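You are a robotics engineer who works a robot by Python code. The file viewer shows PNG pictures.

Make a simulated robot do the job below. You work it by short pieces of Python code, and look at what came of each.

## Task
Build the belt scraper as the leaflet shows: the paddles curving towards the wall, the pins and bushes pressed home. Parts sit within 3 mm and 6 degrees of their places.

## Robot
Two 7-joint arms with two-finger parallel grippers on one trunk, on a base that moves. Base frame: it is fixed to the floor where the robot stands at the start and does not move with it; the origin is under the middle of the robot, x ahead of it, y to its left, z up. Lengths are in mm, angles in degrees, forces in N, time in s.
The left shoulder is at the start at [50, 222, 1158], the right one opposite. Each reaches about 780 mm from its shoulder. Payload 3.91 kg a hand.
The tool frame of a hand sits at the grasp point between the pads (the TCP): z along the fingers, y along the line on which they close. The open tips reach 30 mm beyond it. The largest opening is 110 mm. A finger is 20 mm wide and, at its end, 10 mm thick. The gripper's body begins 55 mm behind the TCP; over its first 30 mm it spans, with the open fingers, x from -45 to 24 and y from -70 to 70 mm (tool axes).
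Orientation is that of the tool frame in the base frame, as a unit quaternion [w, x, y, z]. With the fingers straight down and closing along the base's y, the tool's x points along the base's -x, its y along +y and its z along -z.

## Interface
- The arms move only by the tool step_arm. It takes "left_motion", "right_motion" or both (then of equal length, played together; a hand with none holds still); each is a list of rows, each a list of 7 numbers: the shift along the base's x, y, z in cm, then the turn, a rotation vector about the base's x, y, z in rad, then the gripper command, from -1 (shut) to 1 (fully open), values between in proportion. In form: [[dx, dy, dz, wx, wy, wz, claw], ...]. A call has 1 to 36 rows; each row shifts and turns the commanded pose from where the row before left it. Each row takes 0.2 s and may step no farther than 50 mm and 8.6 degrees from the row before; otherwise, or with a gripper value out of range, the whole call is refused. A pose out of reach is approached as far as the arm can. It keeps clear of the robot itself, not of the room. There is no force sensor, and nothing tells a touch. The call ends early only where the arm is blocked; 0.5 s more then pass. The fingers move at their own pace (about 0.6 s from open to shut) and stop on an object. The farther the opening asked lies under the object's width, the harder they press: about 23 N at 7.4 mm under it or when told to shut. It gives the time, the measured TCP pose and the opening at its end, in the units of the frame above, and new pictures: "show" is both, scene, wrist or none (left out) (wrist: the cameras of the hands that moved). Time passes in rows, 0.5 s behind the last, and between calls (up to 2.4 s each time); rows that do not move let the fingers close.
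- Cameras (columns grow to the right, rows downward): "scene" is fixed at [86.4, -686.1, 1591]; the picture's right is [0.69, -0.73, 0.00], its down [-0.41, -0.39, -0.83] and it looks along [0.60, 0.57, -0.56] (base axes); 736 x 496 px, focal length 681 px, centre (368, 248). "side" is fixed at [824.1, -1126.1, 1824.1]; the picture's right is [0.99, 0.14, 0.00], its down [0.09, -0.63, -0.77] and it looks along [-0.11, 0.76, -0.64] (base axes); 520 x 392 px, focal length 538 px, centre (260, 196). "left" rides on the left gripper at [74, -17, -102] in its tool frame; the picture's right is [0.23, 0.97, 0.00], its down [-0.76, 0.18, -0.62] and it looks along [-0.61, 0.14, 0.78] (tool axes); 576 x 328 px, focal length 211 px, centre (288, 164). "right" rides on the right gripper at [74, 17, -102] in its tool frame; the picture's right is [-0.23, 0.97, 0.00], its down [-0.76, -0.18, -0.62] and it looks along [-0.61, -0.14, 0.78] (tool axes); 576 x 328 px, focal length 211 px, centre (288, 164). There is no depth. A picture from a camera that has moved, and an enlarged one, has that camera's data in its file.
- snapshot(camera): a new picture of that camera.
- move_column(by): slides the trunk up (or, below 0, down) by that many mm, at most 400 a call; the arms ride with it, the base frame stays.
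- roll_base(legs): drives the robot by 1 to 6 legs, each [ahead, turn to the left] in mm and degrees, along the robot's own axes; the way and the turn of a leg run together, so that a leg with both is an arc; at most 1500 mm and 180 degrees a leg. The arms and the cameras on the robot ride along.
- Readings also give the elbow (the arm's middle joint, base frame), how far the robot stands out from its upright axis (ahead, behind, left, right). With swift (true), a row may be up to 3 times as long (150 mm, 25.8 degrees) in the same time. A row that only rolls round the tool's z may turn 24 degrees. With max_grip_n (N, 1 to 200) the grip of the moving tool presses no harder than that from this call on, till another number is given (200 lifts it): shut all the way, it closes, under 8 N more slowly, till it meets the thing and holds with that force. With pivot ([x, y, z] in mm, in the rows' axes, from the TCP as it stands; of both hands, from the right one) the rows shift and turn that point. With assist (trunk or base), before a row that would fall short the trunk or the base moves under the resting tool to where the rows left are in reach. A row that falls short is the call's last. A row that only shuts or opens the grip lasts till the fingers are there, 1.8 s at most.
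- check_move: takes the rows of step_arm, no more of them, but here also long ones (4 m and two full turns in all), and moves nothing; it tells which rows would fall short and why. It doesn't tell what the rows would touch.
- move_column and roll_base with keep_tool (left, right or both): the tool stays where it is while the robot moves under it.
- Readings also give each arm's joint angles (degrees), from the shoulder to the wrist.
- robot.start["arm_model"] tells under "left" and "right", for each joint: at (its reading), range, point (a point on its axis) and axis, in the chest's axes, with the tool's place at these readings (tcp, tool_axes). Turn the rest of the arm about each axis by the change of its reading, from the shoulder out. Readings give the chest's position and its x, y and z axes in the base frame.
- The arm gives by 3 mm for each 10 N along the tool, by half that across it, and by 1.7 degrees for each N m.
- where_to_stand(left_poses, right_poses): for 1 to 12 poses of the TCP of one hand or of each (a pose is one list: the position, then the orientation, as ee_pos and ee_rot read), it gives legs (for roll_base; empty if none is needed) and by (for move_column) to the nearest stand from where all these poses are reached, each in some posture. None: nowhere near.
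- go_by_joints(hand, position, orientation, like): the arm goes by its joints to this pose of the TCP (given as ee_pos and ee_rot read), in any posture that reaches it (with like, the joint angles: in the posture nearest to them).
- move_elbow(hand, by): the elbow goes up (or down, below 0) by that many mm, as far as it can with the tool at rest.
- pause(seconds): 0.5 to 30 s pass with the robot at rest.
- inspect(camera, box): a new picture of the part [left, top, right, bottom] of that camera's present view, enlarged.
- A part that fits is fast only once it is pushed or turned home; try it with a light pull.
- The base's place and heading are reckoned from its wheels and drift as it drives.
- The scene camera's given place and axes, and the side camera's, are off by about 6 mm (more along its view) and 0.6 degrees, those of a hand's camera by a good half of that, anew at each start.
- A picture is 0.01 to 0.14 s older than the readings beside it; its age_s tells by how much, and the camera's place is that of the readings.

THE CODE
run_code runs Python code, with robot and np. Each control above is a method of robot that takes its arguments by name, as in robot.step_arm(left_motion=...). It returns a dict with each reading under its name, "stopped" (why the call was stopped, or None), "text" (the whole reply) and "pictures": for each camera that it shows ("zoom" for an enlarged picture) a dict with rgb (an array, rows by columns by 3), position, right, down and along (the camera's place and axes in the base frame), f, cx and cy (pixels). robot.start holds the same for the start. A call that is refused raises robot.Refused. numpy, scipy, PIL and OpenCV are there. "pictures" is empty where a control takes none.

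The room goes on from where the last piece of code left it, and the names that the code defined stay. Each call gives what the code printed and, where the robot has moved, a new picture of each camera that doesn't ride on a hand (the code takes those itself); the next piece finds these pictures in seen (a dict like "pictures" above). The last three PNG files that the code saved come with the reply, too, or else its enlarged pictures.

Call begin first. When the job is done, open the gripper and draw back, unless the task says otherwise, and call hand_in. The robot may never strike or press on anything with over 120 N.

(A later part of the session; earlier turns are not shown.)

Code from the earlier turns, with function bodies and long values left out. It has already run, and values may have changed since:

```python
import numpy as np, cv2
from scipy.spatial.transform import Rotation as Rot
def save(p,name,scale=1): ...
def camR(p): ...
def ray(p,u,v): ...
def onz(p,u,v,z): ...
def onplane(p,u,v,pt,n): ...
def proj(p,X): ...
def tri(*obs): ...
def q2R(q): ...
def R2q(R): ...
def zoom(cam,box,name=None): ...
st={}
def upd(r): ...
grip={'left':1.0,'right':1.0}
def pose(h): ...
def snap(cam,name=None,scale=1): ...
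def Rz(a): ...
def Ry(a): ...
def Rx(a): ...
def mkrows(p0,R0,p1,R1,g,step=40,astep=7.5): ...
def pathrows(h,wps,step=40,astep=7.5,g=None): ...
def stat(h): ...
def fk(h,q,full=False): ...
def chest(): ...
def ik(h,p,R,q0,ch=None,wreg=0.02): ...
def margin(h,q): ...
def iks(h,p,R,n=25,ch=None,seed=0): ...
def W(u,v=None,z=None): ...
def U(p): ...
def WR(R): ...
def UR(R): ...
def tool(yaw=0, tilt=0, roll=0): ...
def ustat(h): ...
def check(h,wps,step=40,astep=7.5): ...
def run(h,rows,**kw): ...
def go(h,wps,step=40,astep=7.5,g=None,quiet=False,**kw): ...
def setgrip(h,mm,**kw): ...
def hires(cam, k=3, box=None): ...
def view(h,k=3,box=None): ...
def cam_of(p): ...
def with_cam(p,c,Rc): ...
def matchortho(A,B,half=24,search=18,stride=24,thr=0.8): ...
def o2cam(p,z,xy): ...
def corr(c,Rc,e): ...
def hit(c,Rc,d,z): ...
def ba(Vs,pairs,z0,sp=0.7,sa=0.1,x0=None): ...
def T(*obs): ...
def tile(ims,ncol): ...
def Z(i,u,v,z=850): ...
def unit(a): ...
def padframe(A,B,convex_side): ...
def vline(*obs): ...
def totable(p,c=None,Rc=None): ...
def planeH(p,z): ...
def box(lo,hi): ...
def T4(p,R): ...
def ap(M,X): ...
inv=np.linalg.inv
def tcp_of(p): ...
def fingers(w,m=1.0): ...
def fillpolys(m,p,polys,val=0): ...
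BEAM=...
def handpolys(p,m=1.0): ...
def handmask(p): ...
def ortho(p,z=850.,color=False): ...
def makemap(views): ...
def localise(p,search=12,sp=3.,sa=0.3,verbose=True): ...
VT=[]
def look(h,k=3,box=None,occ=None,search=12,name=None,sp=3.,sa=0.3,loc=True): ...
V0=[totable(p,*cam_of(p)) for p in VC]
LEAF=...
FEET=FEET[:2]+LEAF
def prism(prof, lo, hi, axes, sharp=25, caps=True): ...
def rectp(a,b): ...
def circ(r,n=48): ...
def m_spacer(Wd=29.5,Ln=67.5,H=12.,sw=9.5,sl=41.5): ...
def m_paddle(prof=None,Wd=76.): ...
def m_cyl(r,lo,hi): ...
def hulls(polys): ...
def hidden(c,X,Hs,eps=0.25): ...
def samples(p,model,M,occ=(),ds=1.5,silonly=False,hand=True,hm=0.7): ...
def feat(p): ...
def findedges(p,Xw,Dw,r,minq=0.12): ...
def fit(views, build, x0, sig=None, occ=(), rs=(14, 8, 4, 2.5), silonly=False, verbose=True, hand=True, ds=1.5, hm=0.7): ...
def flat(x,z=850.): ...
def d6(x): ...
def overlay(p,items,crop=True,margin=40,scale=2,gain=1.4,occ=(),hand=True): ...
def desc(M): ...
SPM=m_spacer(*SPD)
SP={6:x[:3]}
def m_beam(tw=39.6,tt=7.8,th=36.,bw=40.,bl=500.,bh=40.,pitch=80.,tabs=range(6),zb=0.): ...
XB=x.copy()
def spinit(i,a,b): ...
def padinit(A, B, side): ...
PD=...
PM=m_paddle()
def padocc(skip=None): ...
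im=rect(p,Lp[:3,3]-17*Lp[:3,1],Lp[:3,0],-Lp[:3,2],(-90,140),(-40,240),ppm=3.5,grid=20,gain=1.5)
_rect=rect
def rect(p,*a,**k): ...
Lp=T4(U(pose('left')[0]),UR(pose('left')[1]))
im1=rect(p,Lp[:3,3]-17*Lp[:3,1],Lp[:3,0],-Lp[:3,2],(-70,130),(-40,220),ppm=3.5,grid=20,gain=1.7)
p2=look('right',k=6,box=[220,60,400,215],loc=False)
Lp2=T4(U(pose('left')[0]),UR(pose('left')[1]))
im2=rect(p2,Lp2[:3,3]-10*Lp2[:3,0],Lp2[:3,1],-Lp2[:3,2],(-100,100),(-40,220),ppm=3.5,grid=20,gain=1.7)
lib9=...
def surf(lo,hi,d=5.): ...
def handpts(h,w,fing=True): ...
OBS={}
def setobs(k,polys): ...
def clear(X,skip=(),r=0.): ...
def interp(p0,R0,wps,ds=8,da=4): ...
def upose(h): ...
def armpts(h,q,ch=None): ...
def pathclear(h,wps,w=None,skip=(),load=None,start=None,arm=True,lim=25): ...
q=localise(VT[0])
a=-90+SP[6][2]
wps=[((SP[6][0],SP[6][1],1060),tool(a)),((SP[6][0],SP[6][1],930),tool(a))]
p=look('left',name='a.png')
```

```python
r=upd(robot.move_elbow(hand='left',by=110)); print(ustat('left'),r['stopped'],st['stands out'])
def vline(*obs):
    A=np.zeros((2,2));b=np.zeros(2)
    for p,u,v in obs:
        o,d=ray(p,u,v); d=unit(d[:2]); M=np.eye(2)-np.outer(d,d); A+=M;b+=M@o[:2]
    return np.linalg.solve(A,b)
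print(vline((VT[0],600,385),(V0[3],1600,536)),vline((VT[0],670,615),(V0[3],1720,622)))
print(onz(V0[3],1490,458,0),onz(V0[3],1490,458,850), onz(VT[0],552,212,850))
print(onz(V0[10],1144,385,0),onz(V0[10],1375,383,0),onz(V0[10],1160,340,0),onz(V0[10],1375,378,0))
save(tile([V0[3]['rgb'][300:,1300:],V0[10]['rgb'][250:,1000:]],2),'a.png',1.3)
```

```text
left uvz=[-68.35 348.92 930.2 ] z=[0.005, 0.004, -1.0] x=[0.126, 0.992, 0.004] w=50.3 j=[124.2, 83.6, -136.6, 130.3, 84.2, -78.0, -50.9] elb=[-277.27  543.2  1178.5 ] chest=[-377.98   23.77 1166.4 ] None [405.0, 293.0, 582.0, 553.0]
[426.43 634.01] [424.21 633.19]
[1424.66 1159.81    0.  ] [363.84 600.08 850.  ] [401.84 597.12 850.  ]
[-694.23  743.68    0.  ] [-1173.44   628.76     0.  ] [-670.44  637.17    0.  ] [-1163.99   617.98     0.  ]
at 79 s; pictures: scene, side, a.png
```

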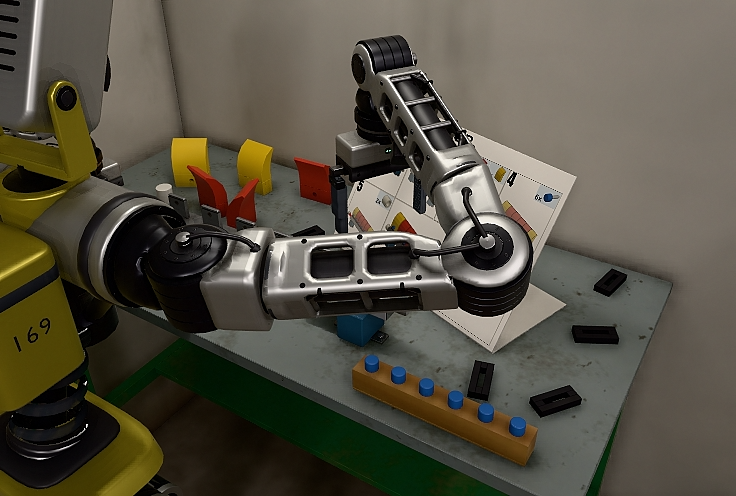

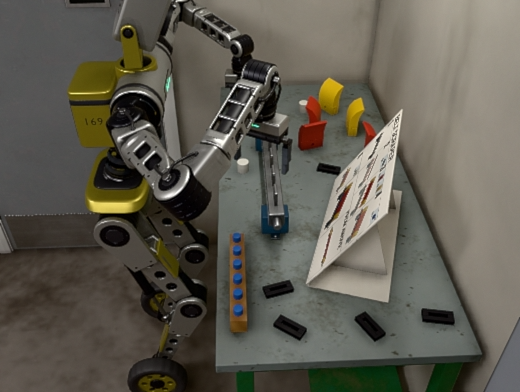

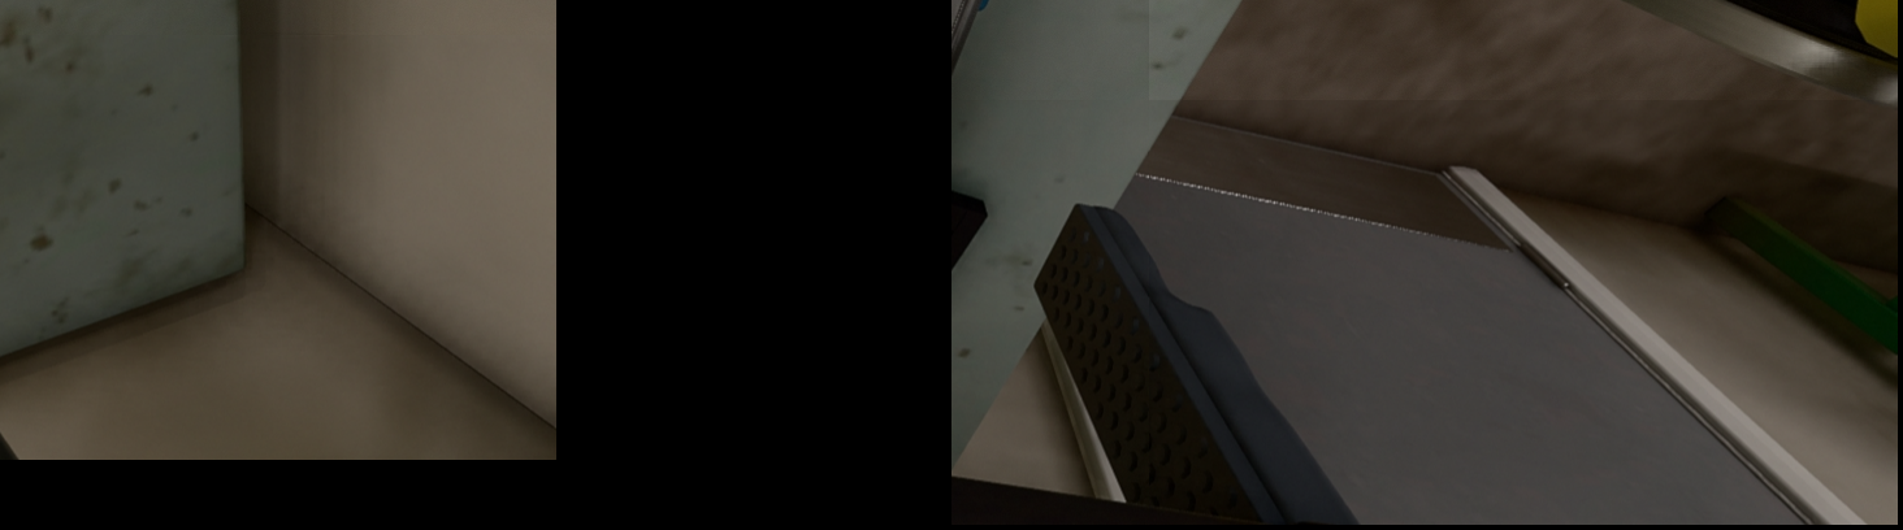

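```python
setobs('wallL',[box((-2000,630,0),(2000,900,2500))]); setobs('wallB',[box((422,-2000,0),(900,2000,2500))])
print('door frame',onplane(VT[0],1140,60,[0,620,0],[0,1,0]),onplane(VT[0],1200,100,[0,620,0],[0,1,0]),'handle',onplane(VT[0],1280,90,[0,580,0],[0,1,0]),onplane(VT[0],1290,260,[0,580,0],[0,1,0]))
lib10=r'''
def err(M,Mt):
    return Mt[:3,3]-M[:3,3],np.degrees(Rot.from_matrix(Mt[:3,:3]@M[:3,:3].T).as_rotvec())
def rel(h,d,w=(0,0,0),step=15,astep=4,g=None,settle=1,**kw):
    # shift d (table frame, mm) and turn w (deg) about the TCP
    if g is not None: grip[h]=g
    d=WR(np.array(d,float)); w=np.radians(WR(np.array(w,float)))
    n=int(max(1,np.ceil(np.linalg.norm(d)/step),np.ceil(np.degrees(np.linalg.norm(w))/astep)))
    rows=[[float(x) for x in list(d/n/10)+list(w/n)+[grip[h]]]]*n+[[0,0,0,0,0,0,grip[h]]]*settle
    r=run(h,rows,**kw)
    if r['stopped']: raise RuntimeError('stopped: '+r['text'])
    return r
'''
open('lib10.py','w').write(lib10); exec(lib10)
h='left'; p=look(h); M=tcp_of(p)
xs=fit([p],lambda x,p:(SPM,flat(x)),SP[6],rs=(6,3,2))
Mt=T4([xs[0],xs[1],900],tool(-90+xs[2]))
for i in range(3):
    d,w=err(M,Mt); rel(h,d,w); p=look(h); M1=tcp_of(p)
    print('asked',d,w,'got',*err(M,M1),'reading-vision',*err(M1,p['tu']),st['chest position']); M=M1
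```

```text
door frame [-328.87  620.    850.2 ] [-389.13  620.    907.44] handle [-453.93  580.    927.15] [-452.6   580.   1105.19]
loc n=263 res 0.08 shift [-0.17  0.51 -1.49 -0.02 -0.03 -0.01] sd [0.15 0.2  0.18]
fit [-68.72 351.3   -7.35] n=276 res 0.48 px inl 0.92 sd [0.03 0.08 0.09]
loc n=241 res 0.07 shift [ 0.69 -0.77 -0.43 -0.04 -0.04 -0.05] sd [0.15 0.2  0.2 ]
asked [ -0.62   0.81 -28.84] [-0.08  0.16 -0.22] got [ -2.1   -0.14 -28.57] [ 0.09  0.09 -0.43] reading-vision [ 0.45 -0.25  0.23] [-0.01  0.04  0.02] [303.0, 55.5, 1156.5]
loc n=229 res 0.06 shift [-0.38 -0.14 -0.37 -0.03 -0.08  0.01] sd [0.16 0.2  0.19]
asked [ 1.48  0.94 -0.27] [-0.17  0.07  0.22] got [2.4  0.34 0.05] [-0.27  0.43  0.5 ] reading-vision [-0.14 -0.74  0.98] [0.08 0.05 0.1 ] [303.0, 55.5, 1156.5]
loc n=223 res 0.07 shift [-0.39  0.7  -0.78 -0.06 -0.02  0.03] sd [0.16 0.21 0.21]
asked [-0.92  0.6  -0.32] [ 0.1  -0.36 -0.28] got [-1.21  1.86 -0.3 ] [-0.16 -0.68 -0.49] reading-vision [-0.21  0.3   0.08] [0.07 0.18 0.02] [303.0, 55.5, 1156.5]
at 84 s; pictures: scene, side, 324_zoom.png, 325_zoom.png, 326_zoom.png
```

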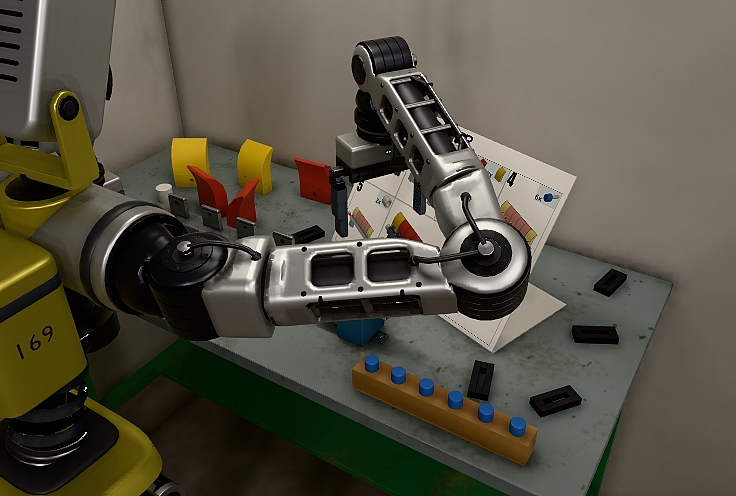

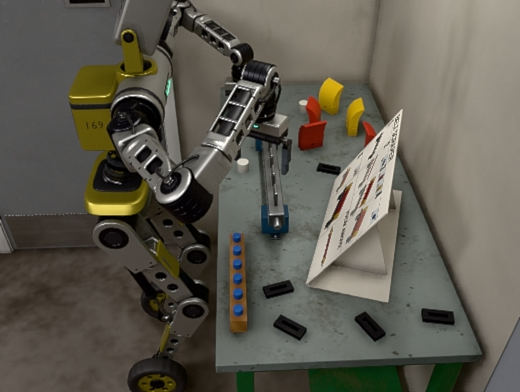

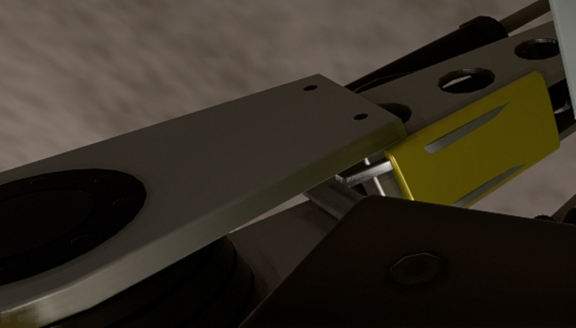

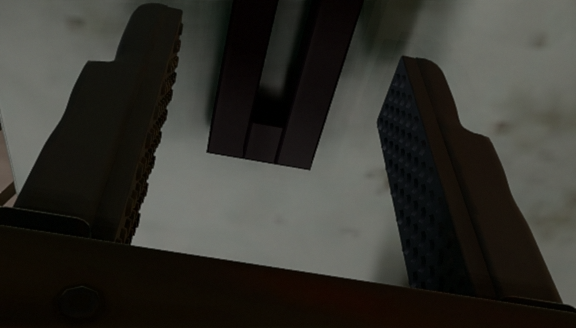

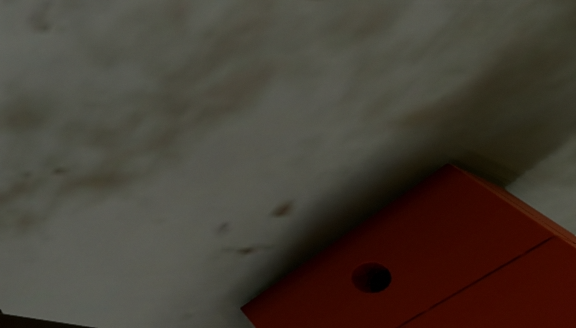

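```python
def trial(h,d,w=(0,0,0),**kw):
    global M
    rel(h,d,w,**kw); p=look(h,k=2,loc=False); p=localise(p,verbose=False); M1=tcp_of(p)
    print('asked',np.array(d,float),'got',*err(M,M1),'read-vis',err(M1,p['tu'])[0],st[h+'_joint angles']); M=M1
for d in [(0,0,0)]*3+[(1,0,0)]*3+[(-1,0,0)]*3+[(0,-1,0)]*2+[(0,1,0)]*2+[(0,0,3)]*2+[(0,0,-3)]*2: trial(h,d)
save(VT[-1],'a.png')
```

```text
asked [0. 0. 0.] got [-0.08 -0.07 -0.04] [ 0.04 -0.01 -0.  ] read-vis [-0.13  0.37  0.12] [117.5, 83.9, -133.9, 129.4, 81.4, -75.1, -51.7]
asked [0. 0. 0.] got [0.01 0.02 0.05] [-0.02  0.01  0.  ] read-vis [-0.14  0.35  0.08] [117.5, 83.9, -133.9, 129.4, 81.4, -75.1, -51.7]
asked [0. 0. 0.] got [-0.03  0.02 -0.02] [ 0.   -0.01 -0.01] read-vis [-0.11  0.32  0.1 ] [117.5, 83.9, -133.9, 129.4, 81.4, -75.1, -51.7]
asked [1. 0. 0.] got [1.67 0.37 0.02] [-0.04  0.01 -0.  ] read-vis [0.13 0.9  0.18] [117.4, 83.6, -133.8, 129.1, 81.6, -74.9, -51.9]
asked [1. 0. 0.] got [ 1.42 -0.34 -0.05] [-0.01  0.    0.01] read-vis [0.3  1.04 0.14] [117.3, 83.3, -133.8, 128.8, 81.8, -74.7, -51.8]
asked [1. 0. 0.] got [ 0.84  0.45 -0.05] [0.05 0.01 0.  ] read-vis [ 0.05  0.47 -0.21] [116.7, 83.4, -132.6, 128.7, 82.2, -75.3, -52.1]
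asked [-1.  0.  0.] got [-1.42  0.36  0.08] [-0.03 -0.02 -0.02] read-vis [ 0.5  -0.21 -0.39] [116.8, 83.8, -132.6, 129.0, 82.0, -75.5, -52.1]
asked [-1.  0.  0.] got [-0.57  0.88  0.08] [0.   0.01 0.01] read-vis [0.04 0.43 0.43] [116.8, 84.1, -132.5, 129.0, 81.9, -75.6, -52.3]
asked [-1.  0.  0.] got [-0.87 -0.53 -0.07] [-0.02  0.01 -0.  ] read-vis [-0.07 -0.38  0.  ] [116.8, 84.2, -132.5, 129.2, 81.8, -75.7, -52.2]
asked [ 0. -1.  0.] got [-0.32 -1.46 -0.02] [ 0.02  0.01 -0.  ] read-vis [0.88 1.17 0.73] [116.7, 84.0, -132.5, 129.4, 81.8, -75.6, -51.8]
asked [ 0. -1.  0.] got [ 0.56 -0.9  -0.05] [ 0.02 -0.03  0.02] read-vis [-1.39  0.56  0.18] [113.5, 84.0, -129.2, 129.4, 81.7, -75.9, -51.7]
asked [0. 1. 0.] got [-0.49  0.93  1.09] [-0.05  0.01 -0.01] read-vis [-0.56  0.89  0.69] [113.7, 84.3, -129.1, 129.5, 81.7, -76.2, -51.9]
asked [0. 1. 0.] got [ 0.2   1.39 -1.06] [ 0.01  0.01 -0.01] read-vis [0.19 0.23 1.05] [113.6, 84.4, -129.2, 129.2, 81.6, -76.1, -52.2]
asked [0. 0. 3.] got [0.03 0.11 3.15] [-0.04  0.02 -0.01] read-vis [ 0.71  0.83 -0.3 ] [113.9, 84.7, -128.8, 129.4, 82.0, -76.7, -52.3]
asked [0. 0. 3.] got [-0.58  0.84  2.92] [ 0.03 -0.02 -0.  ] read-vis [-0.87  0.92 -0.02] [114.2, 85.1, -128.4, 129.6, 82.4, -77.4, -52.6]
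asked [ 0.  0. -3.] got [ 0.58 -0.91 -3.05] [-0.01  0.01 -0.  ] read-vis [-0.45 -0.4  -0.06] [113.7, 84.7, -128.6, 129.4, 82.0, -76.7, -52.3]
asked [ 0.  0. -3.] got [-0.08 -0.02 -3.  ] [0.02 0.01 0.01] read-vis [-0.02  0.37 -0.86] [113.2, 84.5, -128.8, 129.2, 81.6, -76.2, -52.2]
at 101 s; pictures: scene, side, a.png
```

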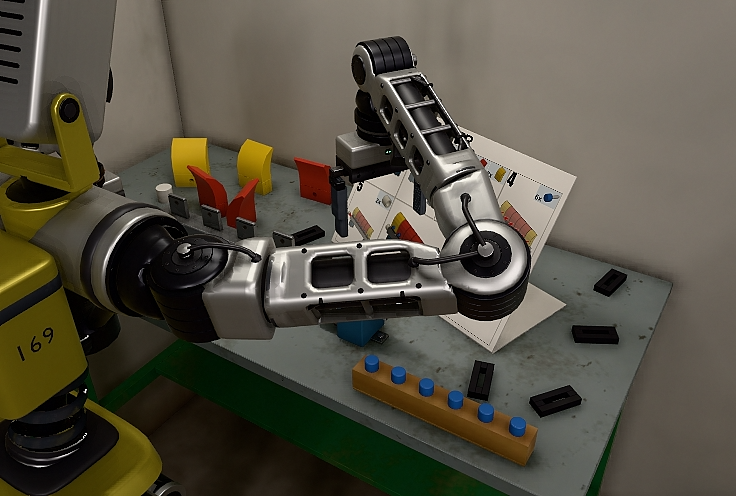

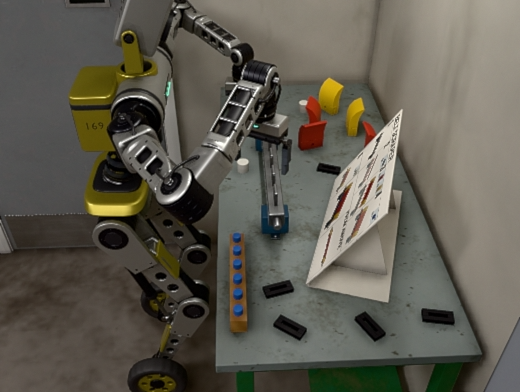

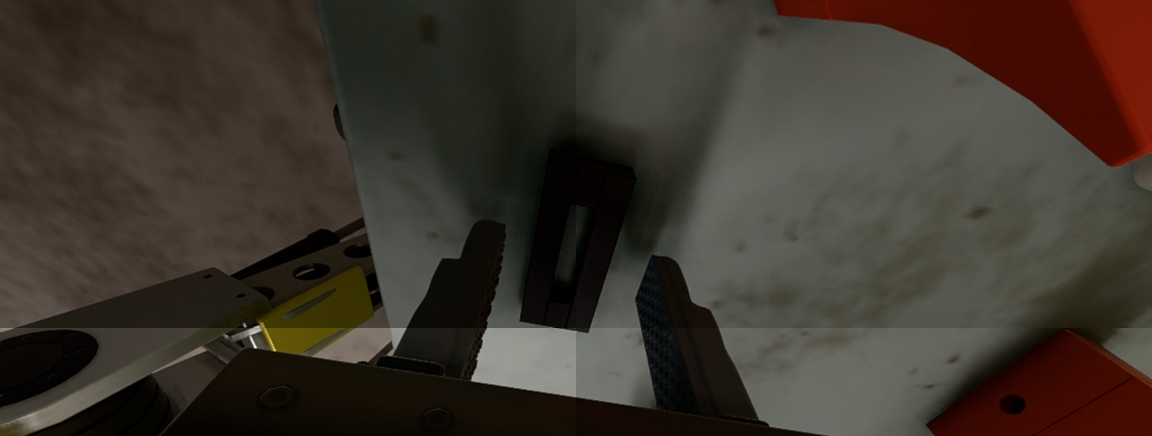

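```python
Mt=T4([xs[0],xs[1],882.5],tool(-90+xs[2]))
d,w=err(M,Mt); rel(h,d,w*0.6,step=8); p=look(h); M=tcp_of(p); print(*err(M,Mt))
setgrip(h,0)
p=look(h,name='a.png'); M=tcp_of(p); print(*err(M,Mt))
xs2=fit([p],lambda x,p:(SPM,flat(x)),xs,rs=(6,3,2))
G=inv(M)@flat(xs2); print(desc(inv(inv(Mt)@flat(xs))@G))
save(overlay(p,[(SPM,flat(xs2))],scale=2.5,margin=80,gain=1.8),'b.png')
```

```text
loc n=205 res 0.07 shift [-1.21  0.2   0.8   0.02  0.    0.05] sd [0.15 0.21 0.19]
[-0.36  0.2  -0.45] [-0.21  0.08  0.21]
left width 29.0
loc n=214 res 0.05 shift [-1.09  0.4   0.69 -0.02 -0.    0.02] sd [0.15 0.19 0.17]
[-0.36  0.07 -0.29] [-0.17  0.07  0.22]
fit [-68.31 351.17  -7.29] n=182 res 0.50 px inl 0.86 sd [0.04 0.07 0.13]
p=[0.03, -0.15, -0.29] rv=[-0.18, 0.05, 0.28]
at 103 s; pictures: scene, side, a.png, b.png
```

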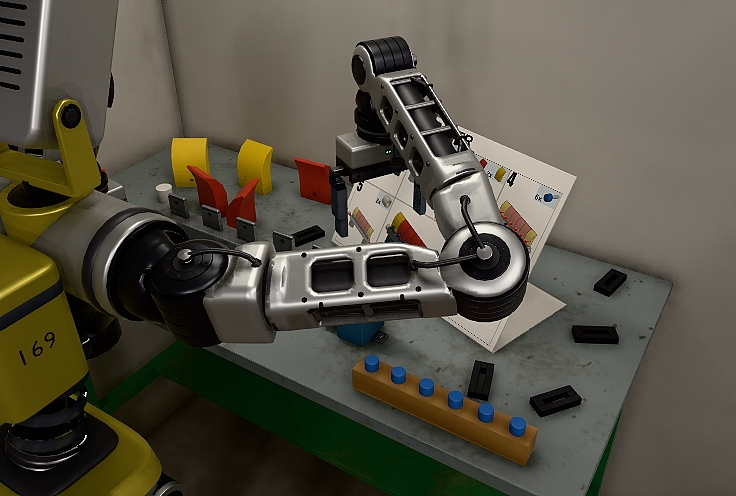

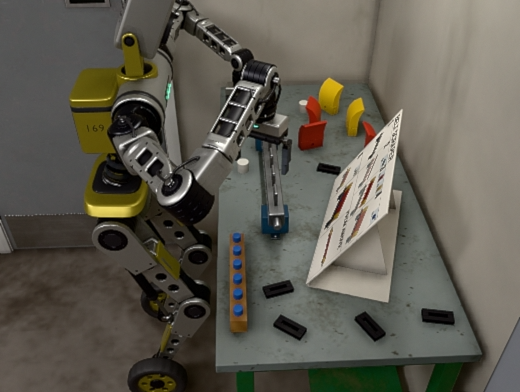

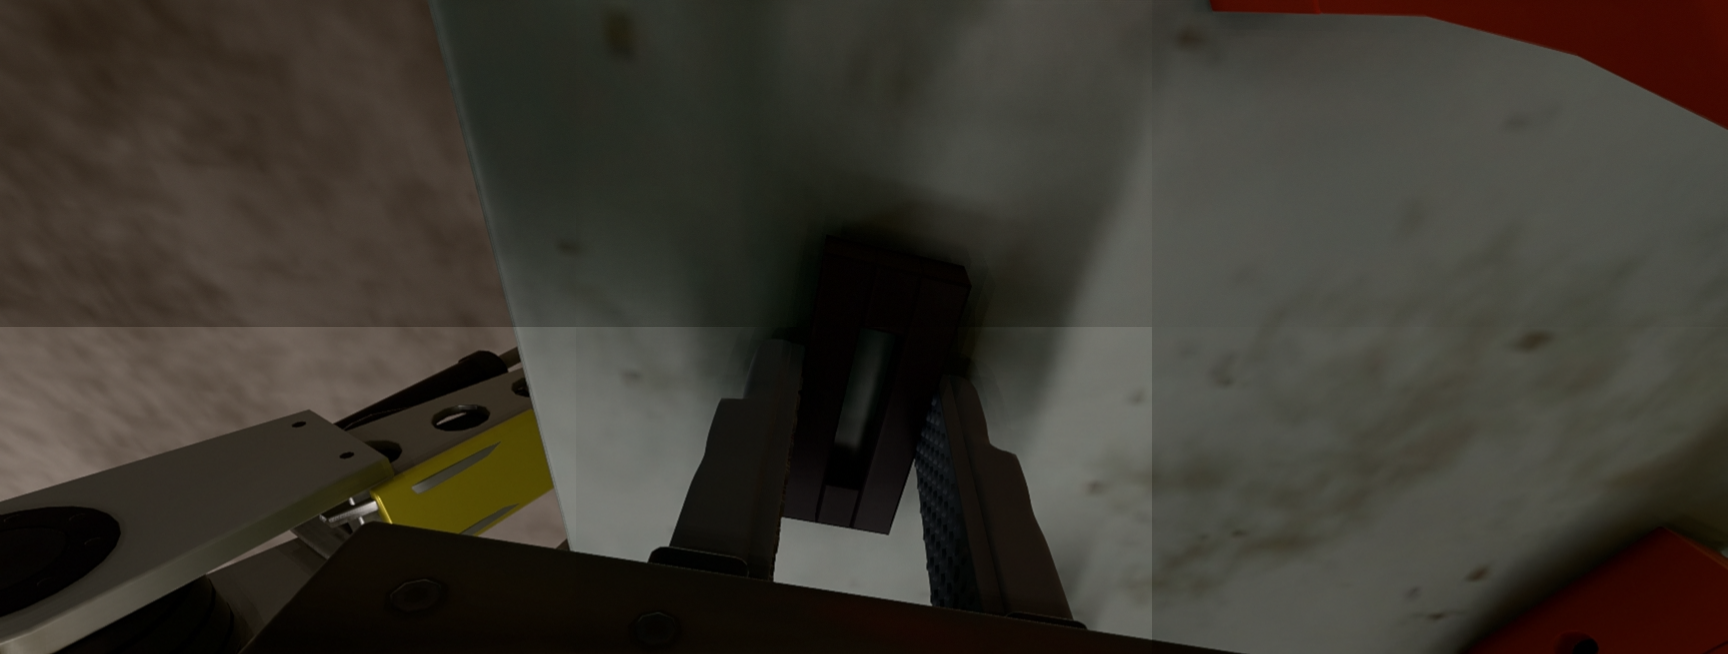

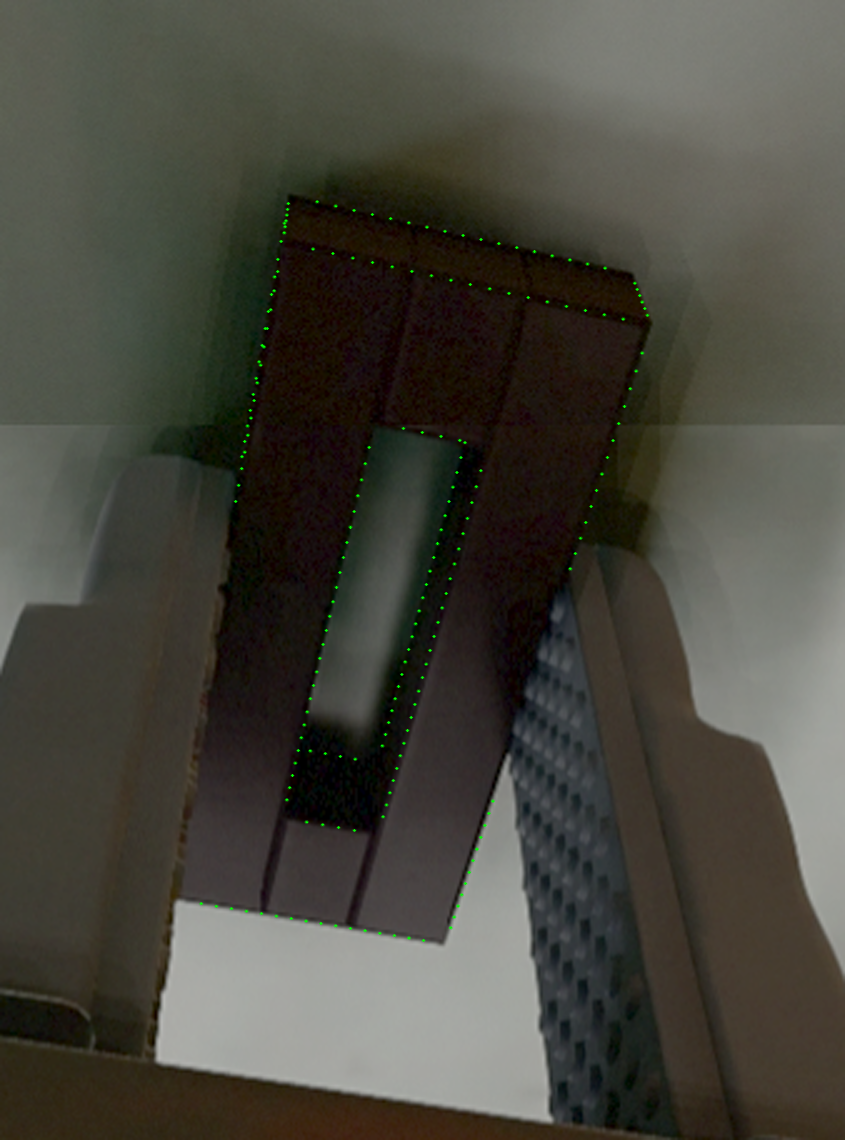

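```python
lib11=r'''
def hires(cam,k=3,box=None):
    base=snap(cam); H,Wd=base['rgb'].shape[:2]
    if box is None: box=[0,0,Wd,int(H*2/3)]
    tw,th=Wd//k,H//k
    x0,y0,x1,y1=[int(b) for b in box]
    x0=max(0,x0);y0=max(0,y0);x1=min(Wd,x1);y1=min(H,y1)
    out=np.zeros(((y1-y0)*k,(x1-x0)*k,3),np.uint8)
    f=base['f']*k; cx=(base['cx']-x0)*k; cy=(base['cy']-y0)*k
    nx=int(np.ceil((x1-x0)/tw)); ny=int(np.ceil((y1-y0)/th))
    for j in range(ny):
        for i in range(nx):
            a=min(x0+i*tw,Wd-tw); b=min(y0+j*th,H-th)
            z=zoom(cam,[a,b,a+tw,b+th]); s=f/z['f']
            g=base['rgb'][b:b+th,a:a+tw].mean()/max(1,z['rgb'].mean())
            rgb=np.clip(z['rgb']*g+0.5,0,255).astype(np.uint8)
            M=np.array([[s,0,cx-s*z['cx']+0.5*s-0.5],[0,s,cy-s*z['cy']+0.5*s-0.5]])
            w=cv2.warpAffine(rgb,M,(out.shape[1],out.shape[0]),flags=cv2.INTER_LINEAR,borderMode=cv2.BORDER_REPLICATE)
            m=cv2.warpAffine(np.ones(rgb.shape[:2],np.uint8),M,(out.shape[1],out.shape[0]),flags=cv2.INTER_NEAREST)>0
            out[m]=w[m]
    p=dict(base); p.update(rgb=out,f=f,cx=cx,cy=cy,cam=cam)
    if cam in('left','right'): p['tp'],p['tR']=pose(cam)
    return p
def TV(i): return (i-2.5)*80.11-0.06
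def TU(i): return 0.13+TV(i)*np.radians(0.03)
def sgo(h,wps,skip=(),load=None,minc=6,w=None,**kw):
    c=pathclear(h,wps,w=w,skip=skip,load=load); t=check(h,wps)['text']
    if c: print('clear',c)
    if 'every row' not in t: raise RuntimeError(t)
    if c and min(c.values())<minc: raise RuntimeError('too close %s'%c)
    return go(h,wps,**kw)
def PR(M): return (M[:3,3].copy(),M[:3,:3].copy())
def up(M,dz): M=M.copy(); M[2,3]+=dz; return M
def loadpts(model,G):
    X=np.vstack([a+(b-a)*np.linspace(0,1,max(2,int(np.linalg.norm(b-a)/4)))[:,None] for a,b,*_ in model['E']]); return ap(G,X)
def heldocc(model,G): return lambda p:[ap(tcp_of(p)@G,S) for S in model['S']]
def fithand(p,model,G,sig=(1,1,1,1,1,1),rs=(6,3,2),occ=(),**kw):
    M=tcp_of(p); x=fit([p],lambda x,p:(model,M@G@d6(x)),np.zeros(6),sig=sig,rs=rs,occ=occ,**kw); return G@d6(x)
'''
open('lib11.py','w').write(lib11); exec(lib11)
BM=m_beam(XB[4],XB[5],pitch=80.11); MB=flat(XB,XB[3])
Mg=T4([TU(5),TV(5),996],np.eye(3))@inv(G)
sgo(h,[PR(up(M,25))],skip=('sp6','table'),step=15)
OBS.pop('sp6')
sgo(h,[PR(up(M,170)),PR(up(Mg,25)),PR(Mg)],load=loadpts(SPM,G),minc=4)
p=look(h,occ=heldocc(SPM,G),name='a.png'); M=tcp_of(p)
G2=fithand(p,SPM,G); print(desc(M@G),desc(M@G2))
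xb=fit([p],lambda x,p:(BM,d6(np.r_[x,0,0,0])@MB),np.zeros(3),sig=(1,1,.5),occ=heldocc(SPM,G),rs=(5,3,2))
save(overlay(p,[(SPM,M@G2),(BM,MB)],scale=2.,margin=60,gain=1.6),'b.png')
```

```text
left uvz=[-68.8  351.86 906.6 ] z=[0.002, 0.004, -1.0] x=[0.131, 0.991, 0.004] w=29.0 j=[113.9, 84.0, -128.1, 130.0, 82.4, -77.6, -51.2] elb=[-275.84  539.05 1163.8 ] chest=[-377.73   24.03 1155.2 ] err 1.4 0.1
clear {'beam': 6.0}
left uvz=[   1.72  201.34 1028.3 ] z=[0.0, 0.0, -1.0] x=[0.004, 1.0, 0.0] w=29.0 j=[117.8, 48.1, -110.0, 117.7, 106.8, -83.0, -24.6] elb=[-132.59  451.27 1247.2 ] chest=[-377.83   24.05 1155.1 ] err 1.9 0.2
loc n=331 res 0.07 shift [-0.17 -0.36  0.43 -0.06  0.01  0.01] sd [0.14 0.14 0.09]
fit [-0.04  0.2   0.42  0.56 -0.51  0.14] n=197 res 0.45 px inl 0.92 sd [0.06 0.13 0.23 0.26 0.27 0.11]
p=[1.66, 200.29, 995.37] rv=[-0.06, 0.17, 0.01] p=[1.62, 200.49, 995.79] rv=[0.5, -0.35, 0.15]
fit [-0.06  0.08  0.  ] n=10 res 0.13 px inl 1.00 sd [0.16 0.97 0.5 ]
at 107 s; pictures: scene, side, a.png, b.png
```

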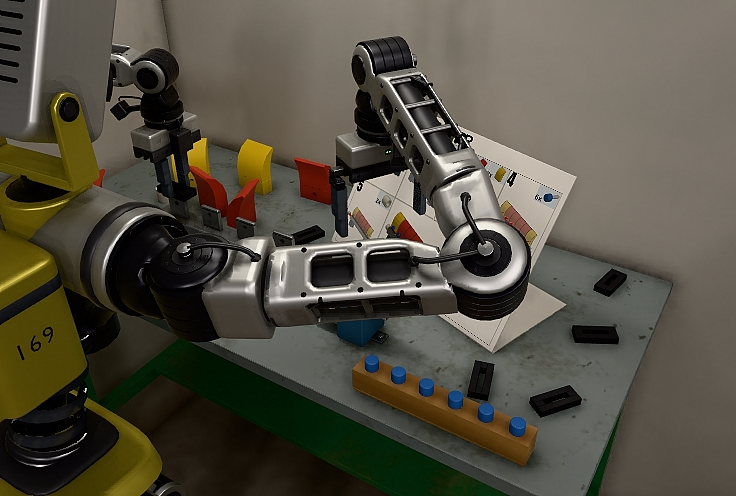

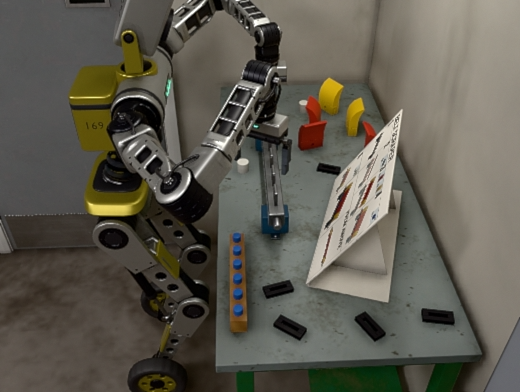

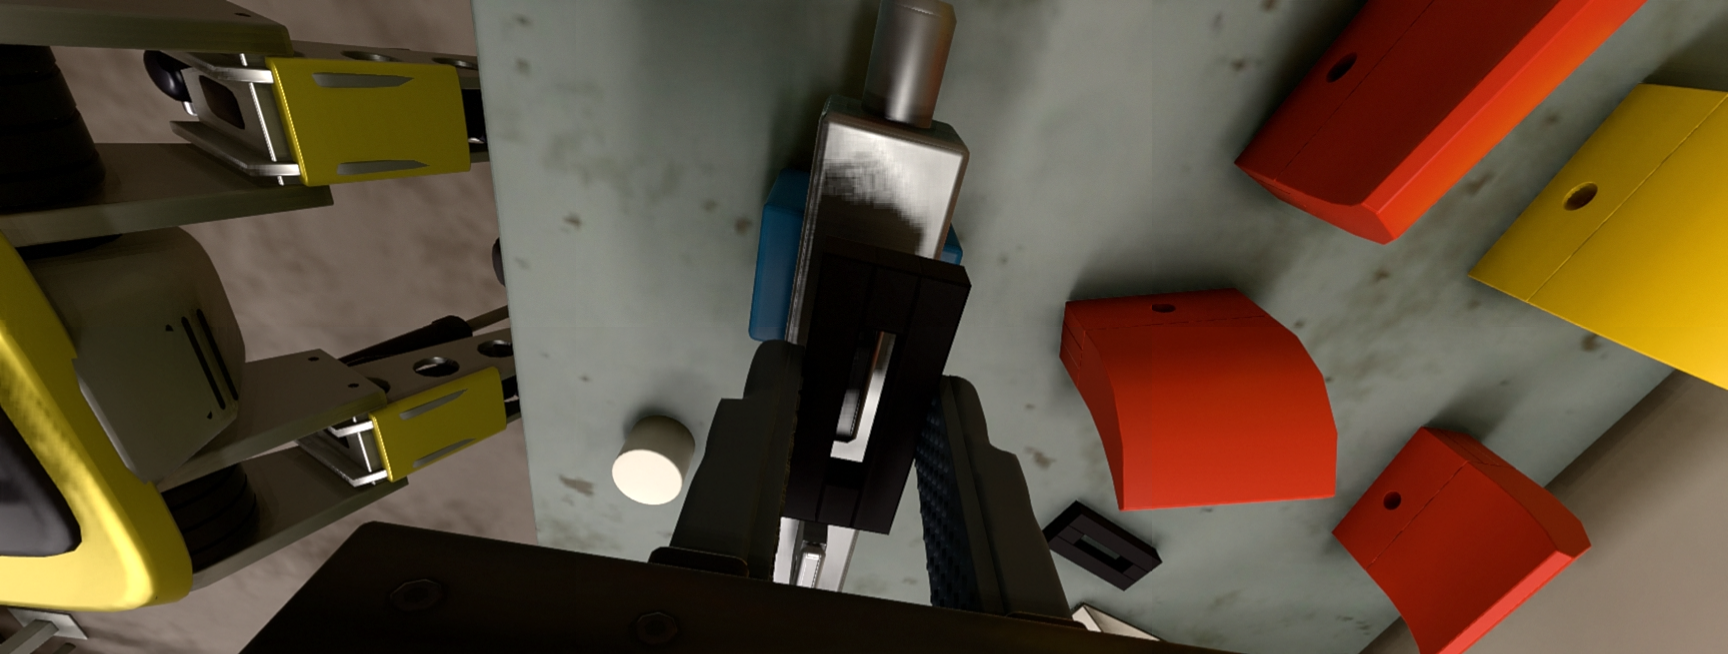

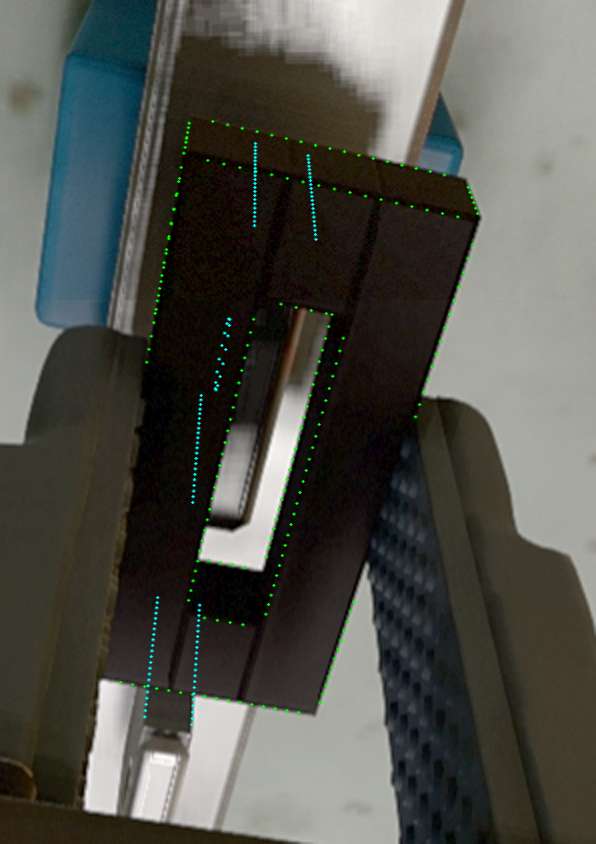

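```python
lib12=r'''
def see(h,model=None,G=None,k=3,name=None,verbose=False,**kw):
    p=look(h,k=k,occ=(lambda p:heldocc(model,G)(p)+EXTRA) if model is not None else list(EXTRA),loc=False,name=name)
    p=localise(p,verbose=verbose,**kw); VT[-1]=p
    if len(VT)>40: del VT[2]
    if not p['loc']: print('NOT LOCALISED')
    return p,tcp_of(p)
EXTRA=[]
def servo(h,Mobj,G,model=None,tol=0.35,atol=0.45,n=6,ztol=1.0,verbose=True,first=None):
    Mt=Mobj@inv(G)
    for i in range(n):
        p,M=see(h,model,G) if first is None or i else first
        if not p['loc']: raise RuntimeError('not localised')
        do,w=err(M@G,Mobj)
        if verbose: print('  servo',do,w,'n',p['loc'])
        if np.abs(do[:2]).max()<tol and abs(do[2])<ztol and np.abs(w).max()<atol or i==n-1: break
        if np.abs(do).max()>12 or np.abs(w).max()>6: raise RuntimeError('servo error large')
        w=np.where(np.abs(w)>atol*0.7,w*(0.9 if np.abs(w).max()>1 else 0.6),0)
        g=np.where(np.abs(do)>1.2,0.9,0.65)
        d=do*g-np.cross(np.radians(w),(M@G)[:3,3]-M[:3,3])
        rel(h,d,w)
    return p,M
'''
open('lib12.py','w').write(lib12); exec(lib12)
Mo=T4([TU(5),TV(5),994],np.eye(3))
p,M=servo(h,Mo,G,SPM,first=(p,M))
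for dz in (-6,-5):
    rel(h,(0,0,dz),step=3); p,M=see(h,SPM,G); G2=fithand(p,SPM,G,verbose=False); print(desc(M@G),desc(M@G2))
save(overlay(p,[(SPM,M@G2)],scale=2.,margin=60,gain=1.6),'b.png')
```

```text
servo [-1.42 -0.08 -1.37] [ 0.06 -0.17 -0.01] n 331
  servo [-0.62  0.28 -0.31] [ 0.08 -0.18 -0.  ] n 331
  servo [ 0.74 -0.03 -0.27] [ 0.08 -0.17 -0.01] n 326
  servo [ 0.79  0.07 -0.23] [ 0.05 -0.17 -0.01] n 322
  servo [ 0.2   0.93 -1.19] [ 0.06 -0.17  0.  ] n 338
  servo [-0.59  0.38 -0.05] [ 0.06 -0.16 -0.02] n 322
p=[-0.46, 200.16, 988.63] rv=[-0.07, 0.18, 0.0] p=[-1.18, 201.15, 990.63] rv=[1.81, 0.5, 0.59]
p=[-0.42, 200.13, 982.23] rv=[-0.05, 0.18, -0.0] p=[-1.14, 201.21, 984.34] rv=[2.07, 0.41, 0.68]
at 115 s; pictures: scene, side, b.png
```

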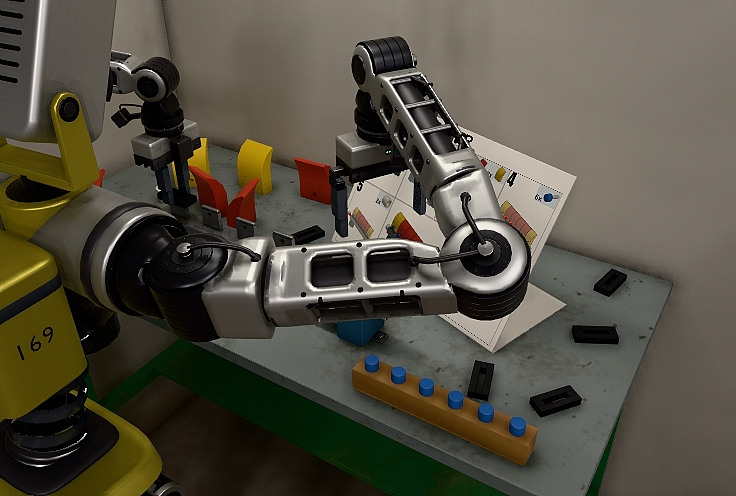

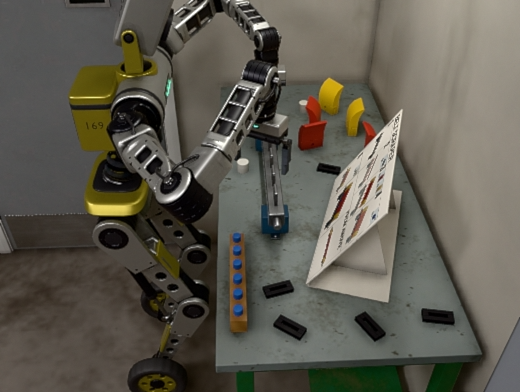

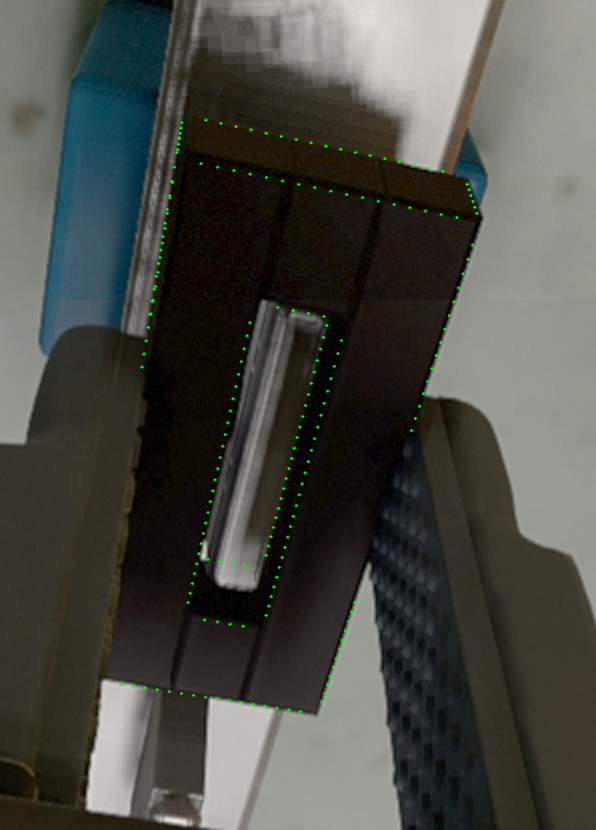

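```python
rel(h,(0.4,0,-24),step=5); p,M=see(h,SPM,G); print(desc(M@G))
rel(h,(0,0,950.2-(M@G)[2,3]),step=3); p,M=see(h,SPM,G); print(desc(M@G))
setgrip(h,50)
rel(h,(0,0,60),step=15)
p,M=see(h,name='a.png')
x=fit([p],lambda x,p:(SPM,flat(x,x[3])),[TU(5),TV(5),0,950],occ=BEAM,rs=(5,3,2))
save(overlay(p,[(SPM,flat([TU(5),TV(5),0],950))],scale=2.5,margin=60,gain=1.6,occ=BEAM),'b.png')
```

```text
p=[0.62, 200.5, 958.97] rv=[-0.03, 0.16, 0.0]
p=[0.91, 200.47, 950.23] rv=[0.02, 0.17, -0.0]
left width 50.3
fit [  0.86 200.6    0.17 950.09] n=198 res 0.18 px inl 0.92 sd [0.04 0.1  0.1  0.3 ]
at 120 s; pictures: scene, side, a.png, b.png
```

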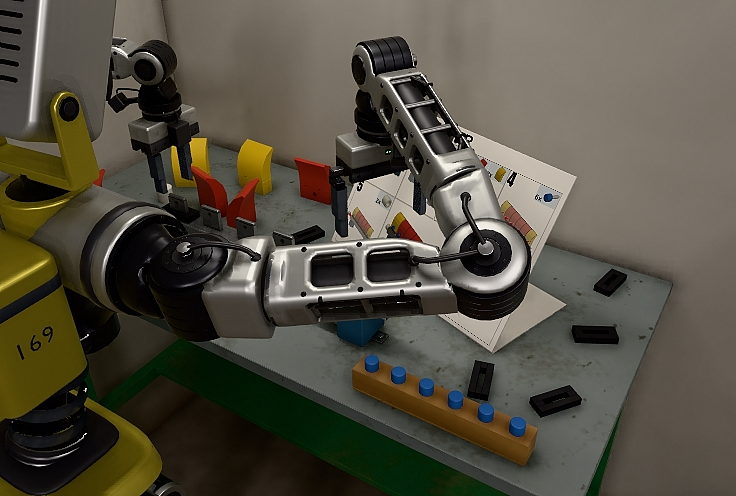

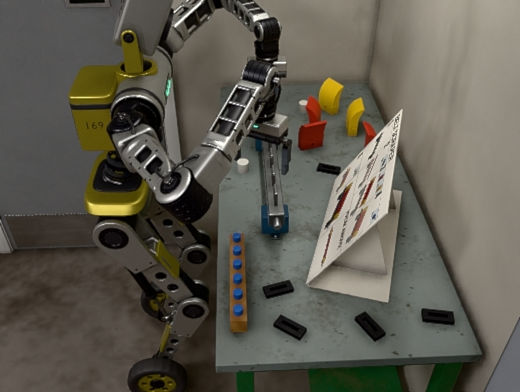

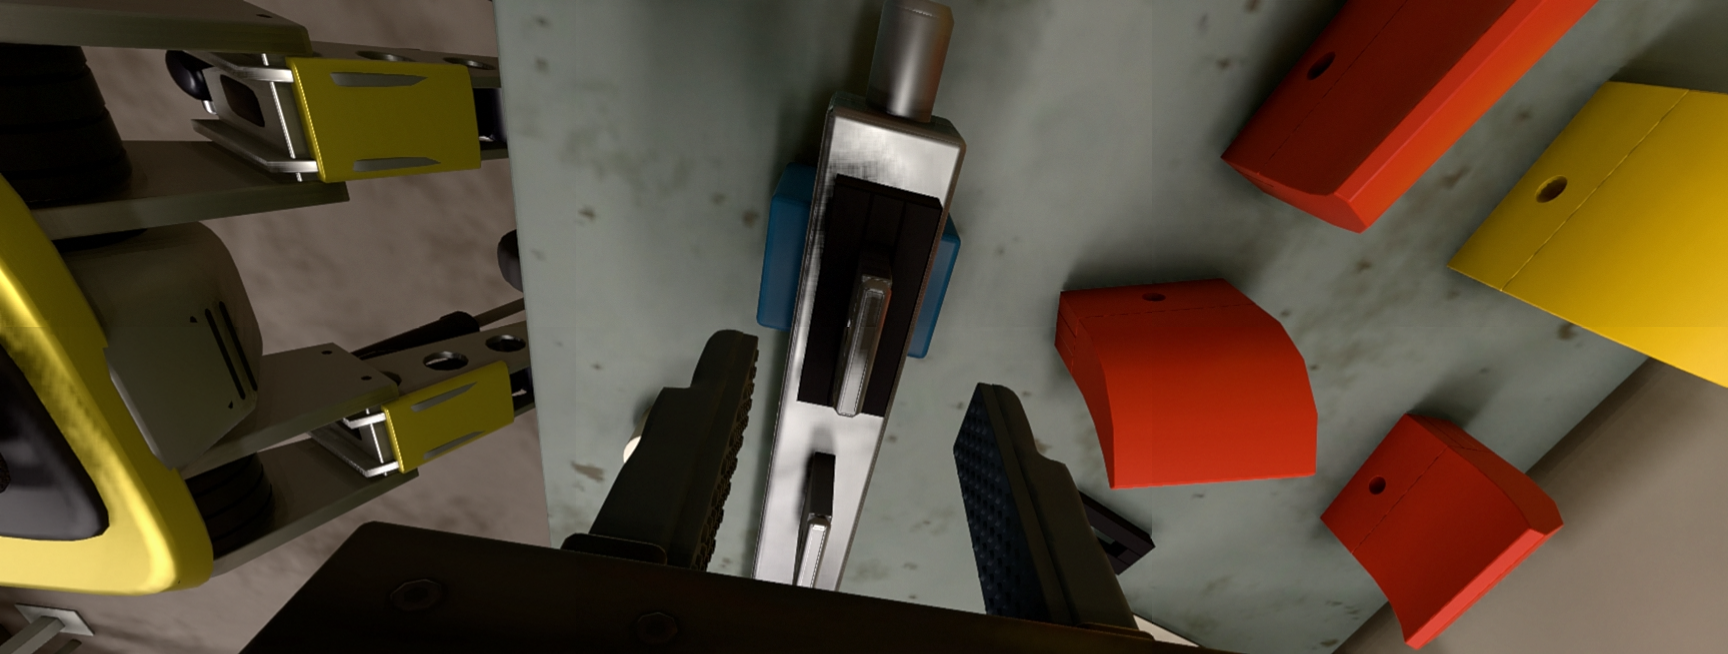

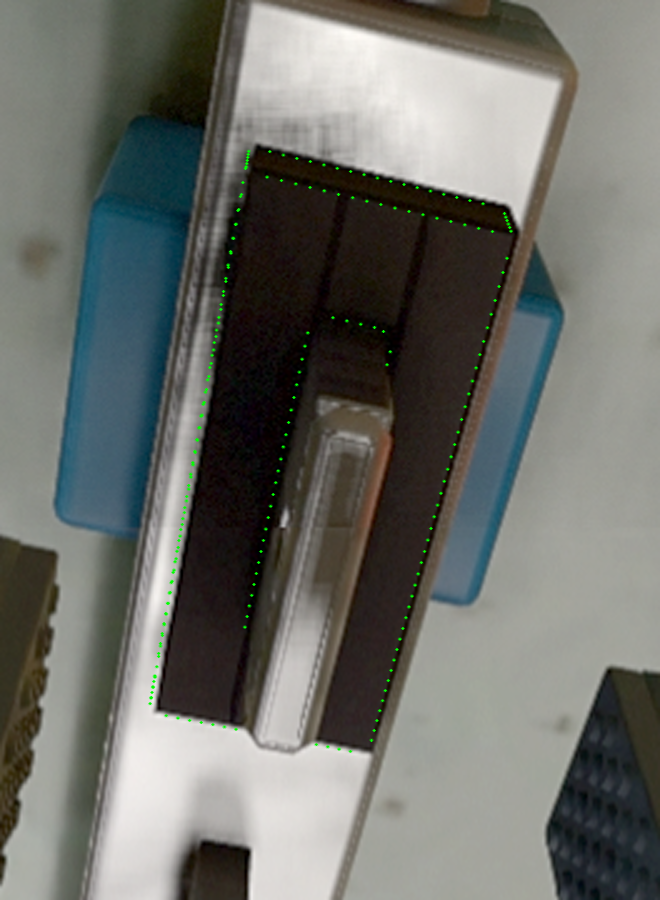

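```python
lib13=r'''
def pick_spacer(h,k,yaw,tilt=0,via=(),hover=45):
    x=SP[k]; name='sp%d'%k
    dy=(yaw-(-90+x[2])+90)%180-90; assert abs(dy)<25,dy
    off=yaw-dy-x[2]
    def target(x):
        R=tool(x[2]+off,tilt); low=2.3+10*np.sin(np.radians(abs(tilt)))
        tip=np.array([x[0],x[1],850+low]); return T4(tip-30*R[:,2],R)
    Mt=target(x)
    if abs(st[h+'_grip_width']-50)>3: setgrip(h,50)
    wps=list(via)+[PR(up(Mt,170)),PR(up(Mt,hover))]
    print('down',pathclear(h,[PR(Mt)],start=PR(up(Mt,hover)),skip=(name,'table'),arm=False))
    sgo(h,wps)
    p,M=see(h,verbose=True)
    x=fit([p],lambda x,p:(SPM,flat(x)),x,rs=(12,6,3,2),occ=BEAM+LEAF); SP[k]=x
    assert fit.last['inl']>0.7
    Mt=target(x); d,w=err(M,up(Mt,8)); rel(h,d,w*0.8,step=10)
    p,M=see(h); d,w=err(M,Mt); print(' before last',d,w); rel(h,d*[0.7,0.7,1],step=4)
    setgrip(h,0)
    p,M=see(h); x2=fit([p],lambda x,p:(SPM,flat(x)),x,rs=(8,4,2),occ=BEAM+LEAF)
    G=inv(M)@flat(x2); print(' grip offset',desc(inv(inv(Mt)@flat(x))@G))
    assert 27<st[h+'_grip_width']<31.5
    sgo(h,[PR(up(M,30))],skip=(name,'table'),step=12,quiet=True); OBS.pop(name)
    p,M=see(h,SPM,G); G2=fithand(p,SPM,G,sig=(.5,.5,.5,.7,.7,.5))
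    save(overlay(p,[(SPM,M@G)],scale=2.,margin=60,gain=1.6),'b.png')
    return G
def place_spacer(h,i,G,flip,via=(),lift=1060):
    Ro=Rz(180*flip); Mo=T4([TU(i),TV(i),994.5],Ro); Mg=Mo@inv(G)
    p0,R0=upose(h)
    wps=[((p0[0],p0[1],max(lift,p0[2])),None)]+list(via)+[PR(up(Mg,30)),PR(up(Mg,3))]
    sgo(h,wps,load=loadpts(SPM,G),minc=5)
    p,M=servo(h,Mo,G,SPM,tol=0.45,n=5)
    z=(M@G)[2,3]; rel(h,(0,0,-11),step=3); p,M=see(h,SPM,G); print(desc(M@G))
    save(overlay(p,[(SPM,M@G)],scale=2.,margin=60,gain=1.6),'a.png')
    assert (M@G)[2,3]<z-9.3,'held up'
    do,w=err(M@G,Mo); rel(h,(do[0]*.5,do[1]*.5,957-(M@G)[2,3]),step=5); p,M=see(h,SPM,G); print(desc(M@G))
    assert (M@G)[2,3]<959,'held up'
    do,w=err(M@G,Mo); rel(h,(do[0]*.5,do[1]*.5,950-(M@G)[2,3]),step=3); p,M=see(h,SPM,G); print(desc(M@G))
    setgrip(h,50); rel(h,(0,0,65),step=15)
    p,M=see(h)
    x=fit([p],lambda x,p:(SPM,flat(x,x[3])),[TU(i),TV(i),0,950],occ=BEAM,rs=(5,3,2))
    save(overlay(p,[(SPM,flat([TU(i),TV(i),0],950))],scale=2.,margin=80,gain=1.6,occ=BEAM),'b.png')
def flipfor(G,yaw):
    # which way round the spacer goes so that the tool has about this yaw
    return int(np.argmin([np.linalg.norm(Rot.from_matrix((Rz(180*f)@G[:3,:3].T)@tool(yaw).T).as_rotvec()) for f in(0,1)]))
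'''
open('lib13.py','w').write(lib13); exec(lib13)
G=pick_spacer('left',5,-21,via=[((0,200,1070),None)])
```

```text
down {'leaf': 14.3}
left uvz=[182.95  52.44 928.7 ] z=[0.001, -0.002, -1.0] x=[-0.933, 0.361, -0.002] w=50.3 j=[98.0, 2.0, -117.2, 51.1, 113.8, -74.7, 23.2] elb=[ -31.47  232.51 1186.5 ] chest=[-377.96   22.85 1155.1 ] err 3.5 0.3
loc n=169 res 0.06 shift [ 1.16  1.22 -0.16  0.03  0.02  0.02] sd [0.2  0.3  0.11]
fit [ 180.     53.9  -111.57] n=260 res 0.51 px inl 0.92 sd [0.06 0.04 0.09]
 before last [ 1.48 -0.4  -6.26] [0.05 0.08 0.08]
left width 29.0
fit [ 180.58   54.39 -111.41] n=166 res 0.67 px inl 0.84 sd [0.06 0.06 0.12]
 grip offset p=[-0.02, 1.44, -0.18] rv=[-0.14, 0.04, 0.25]
clear {'leaf': 20.6}
fit [ 0.09 -0.2   0.61 -0.47  0.01 -0.11] n=198 res 0.38 px inl 0.96 sd [0.05 0.12 0.2  0.23 0.26 0.09]
at 130 s; pictures: scene, side, b.png
```

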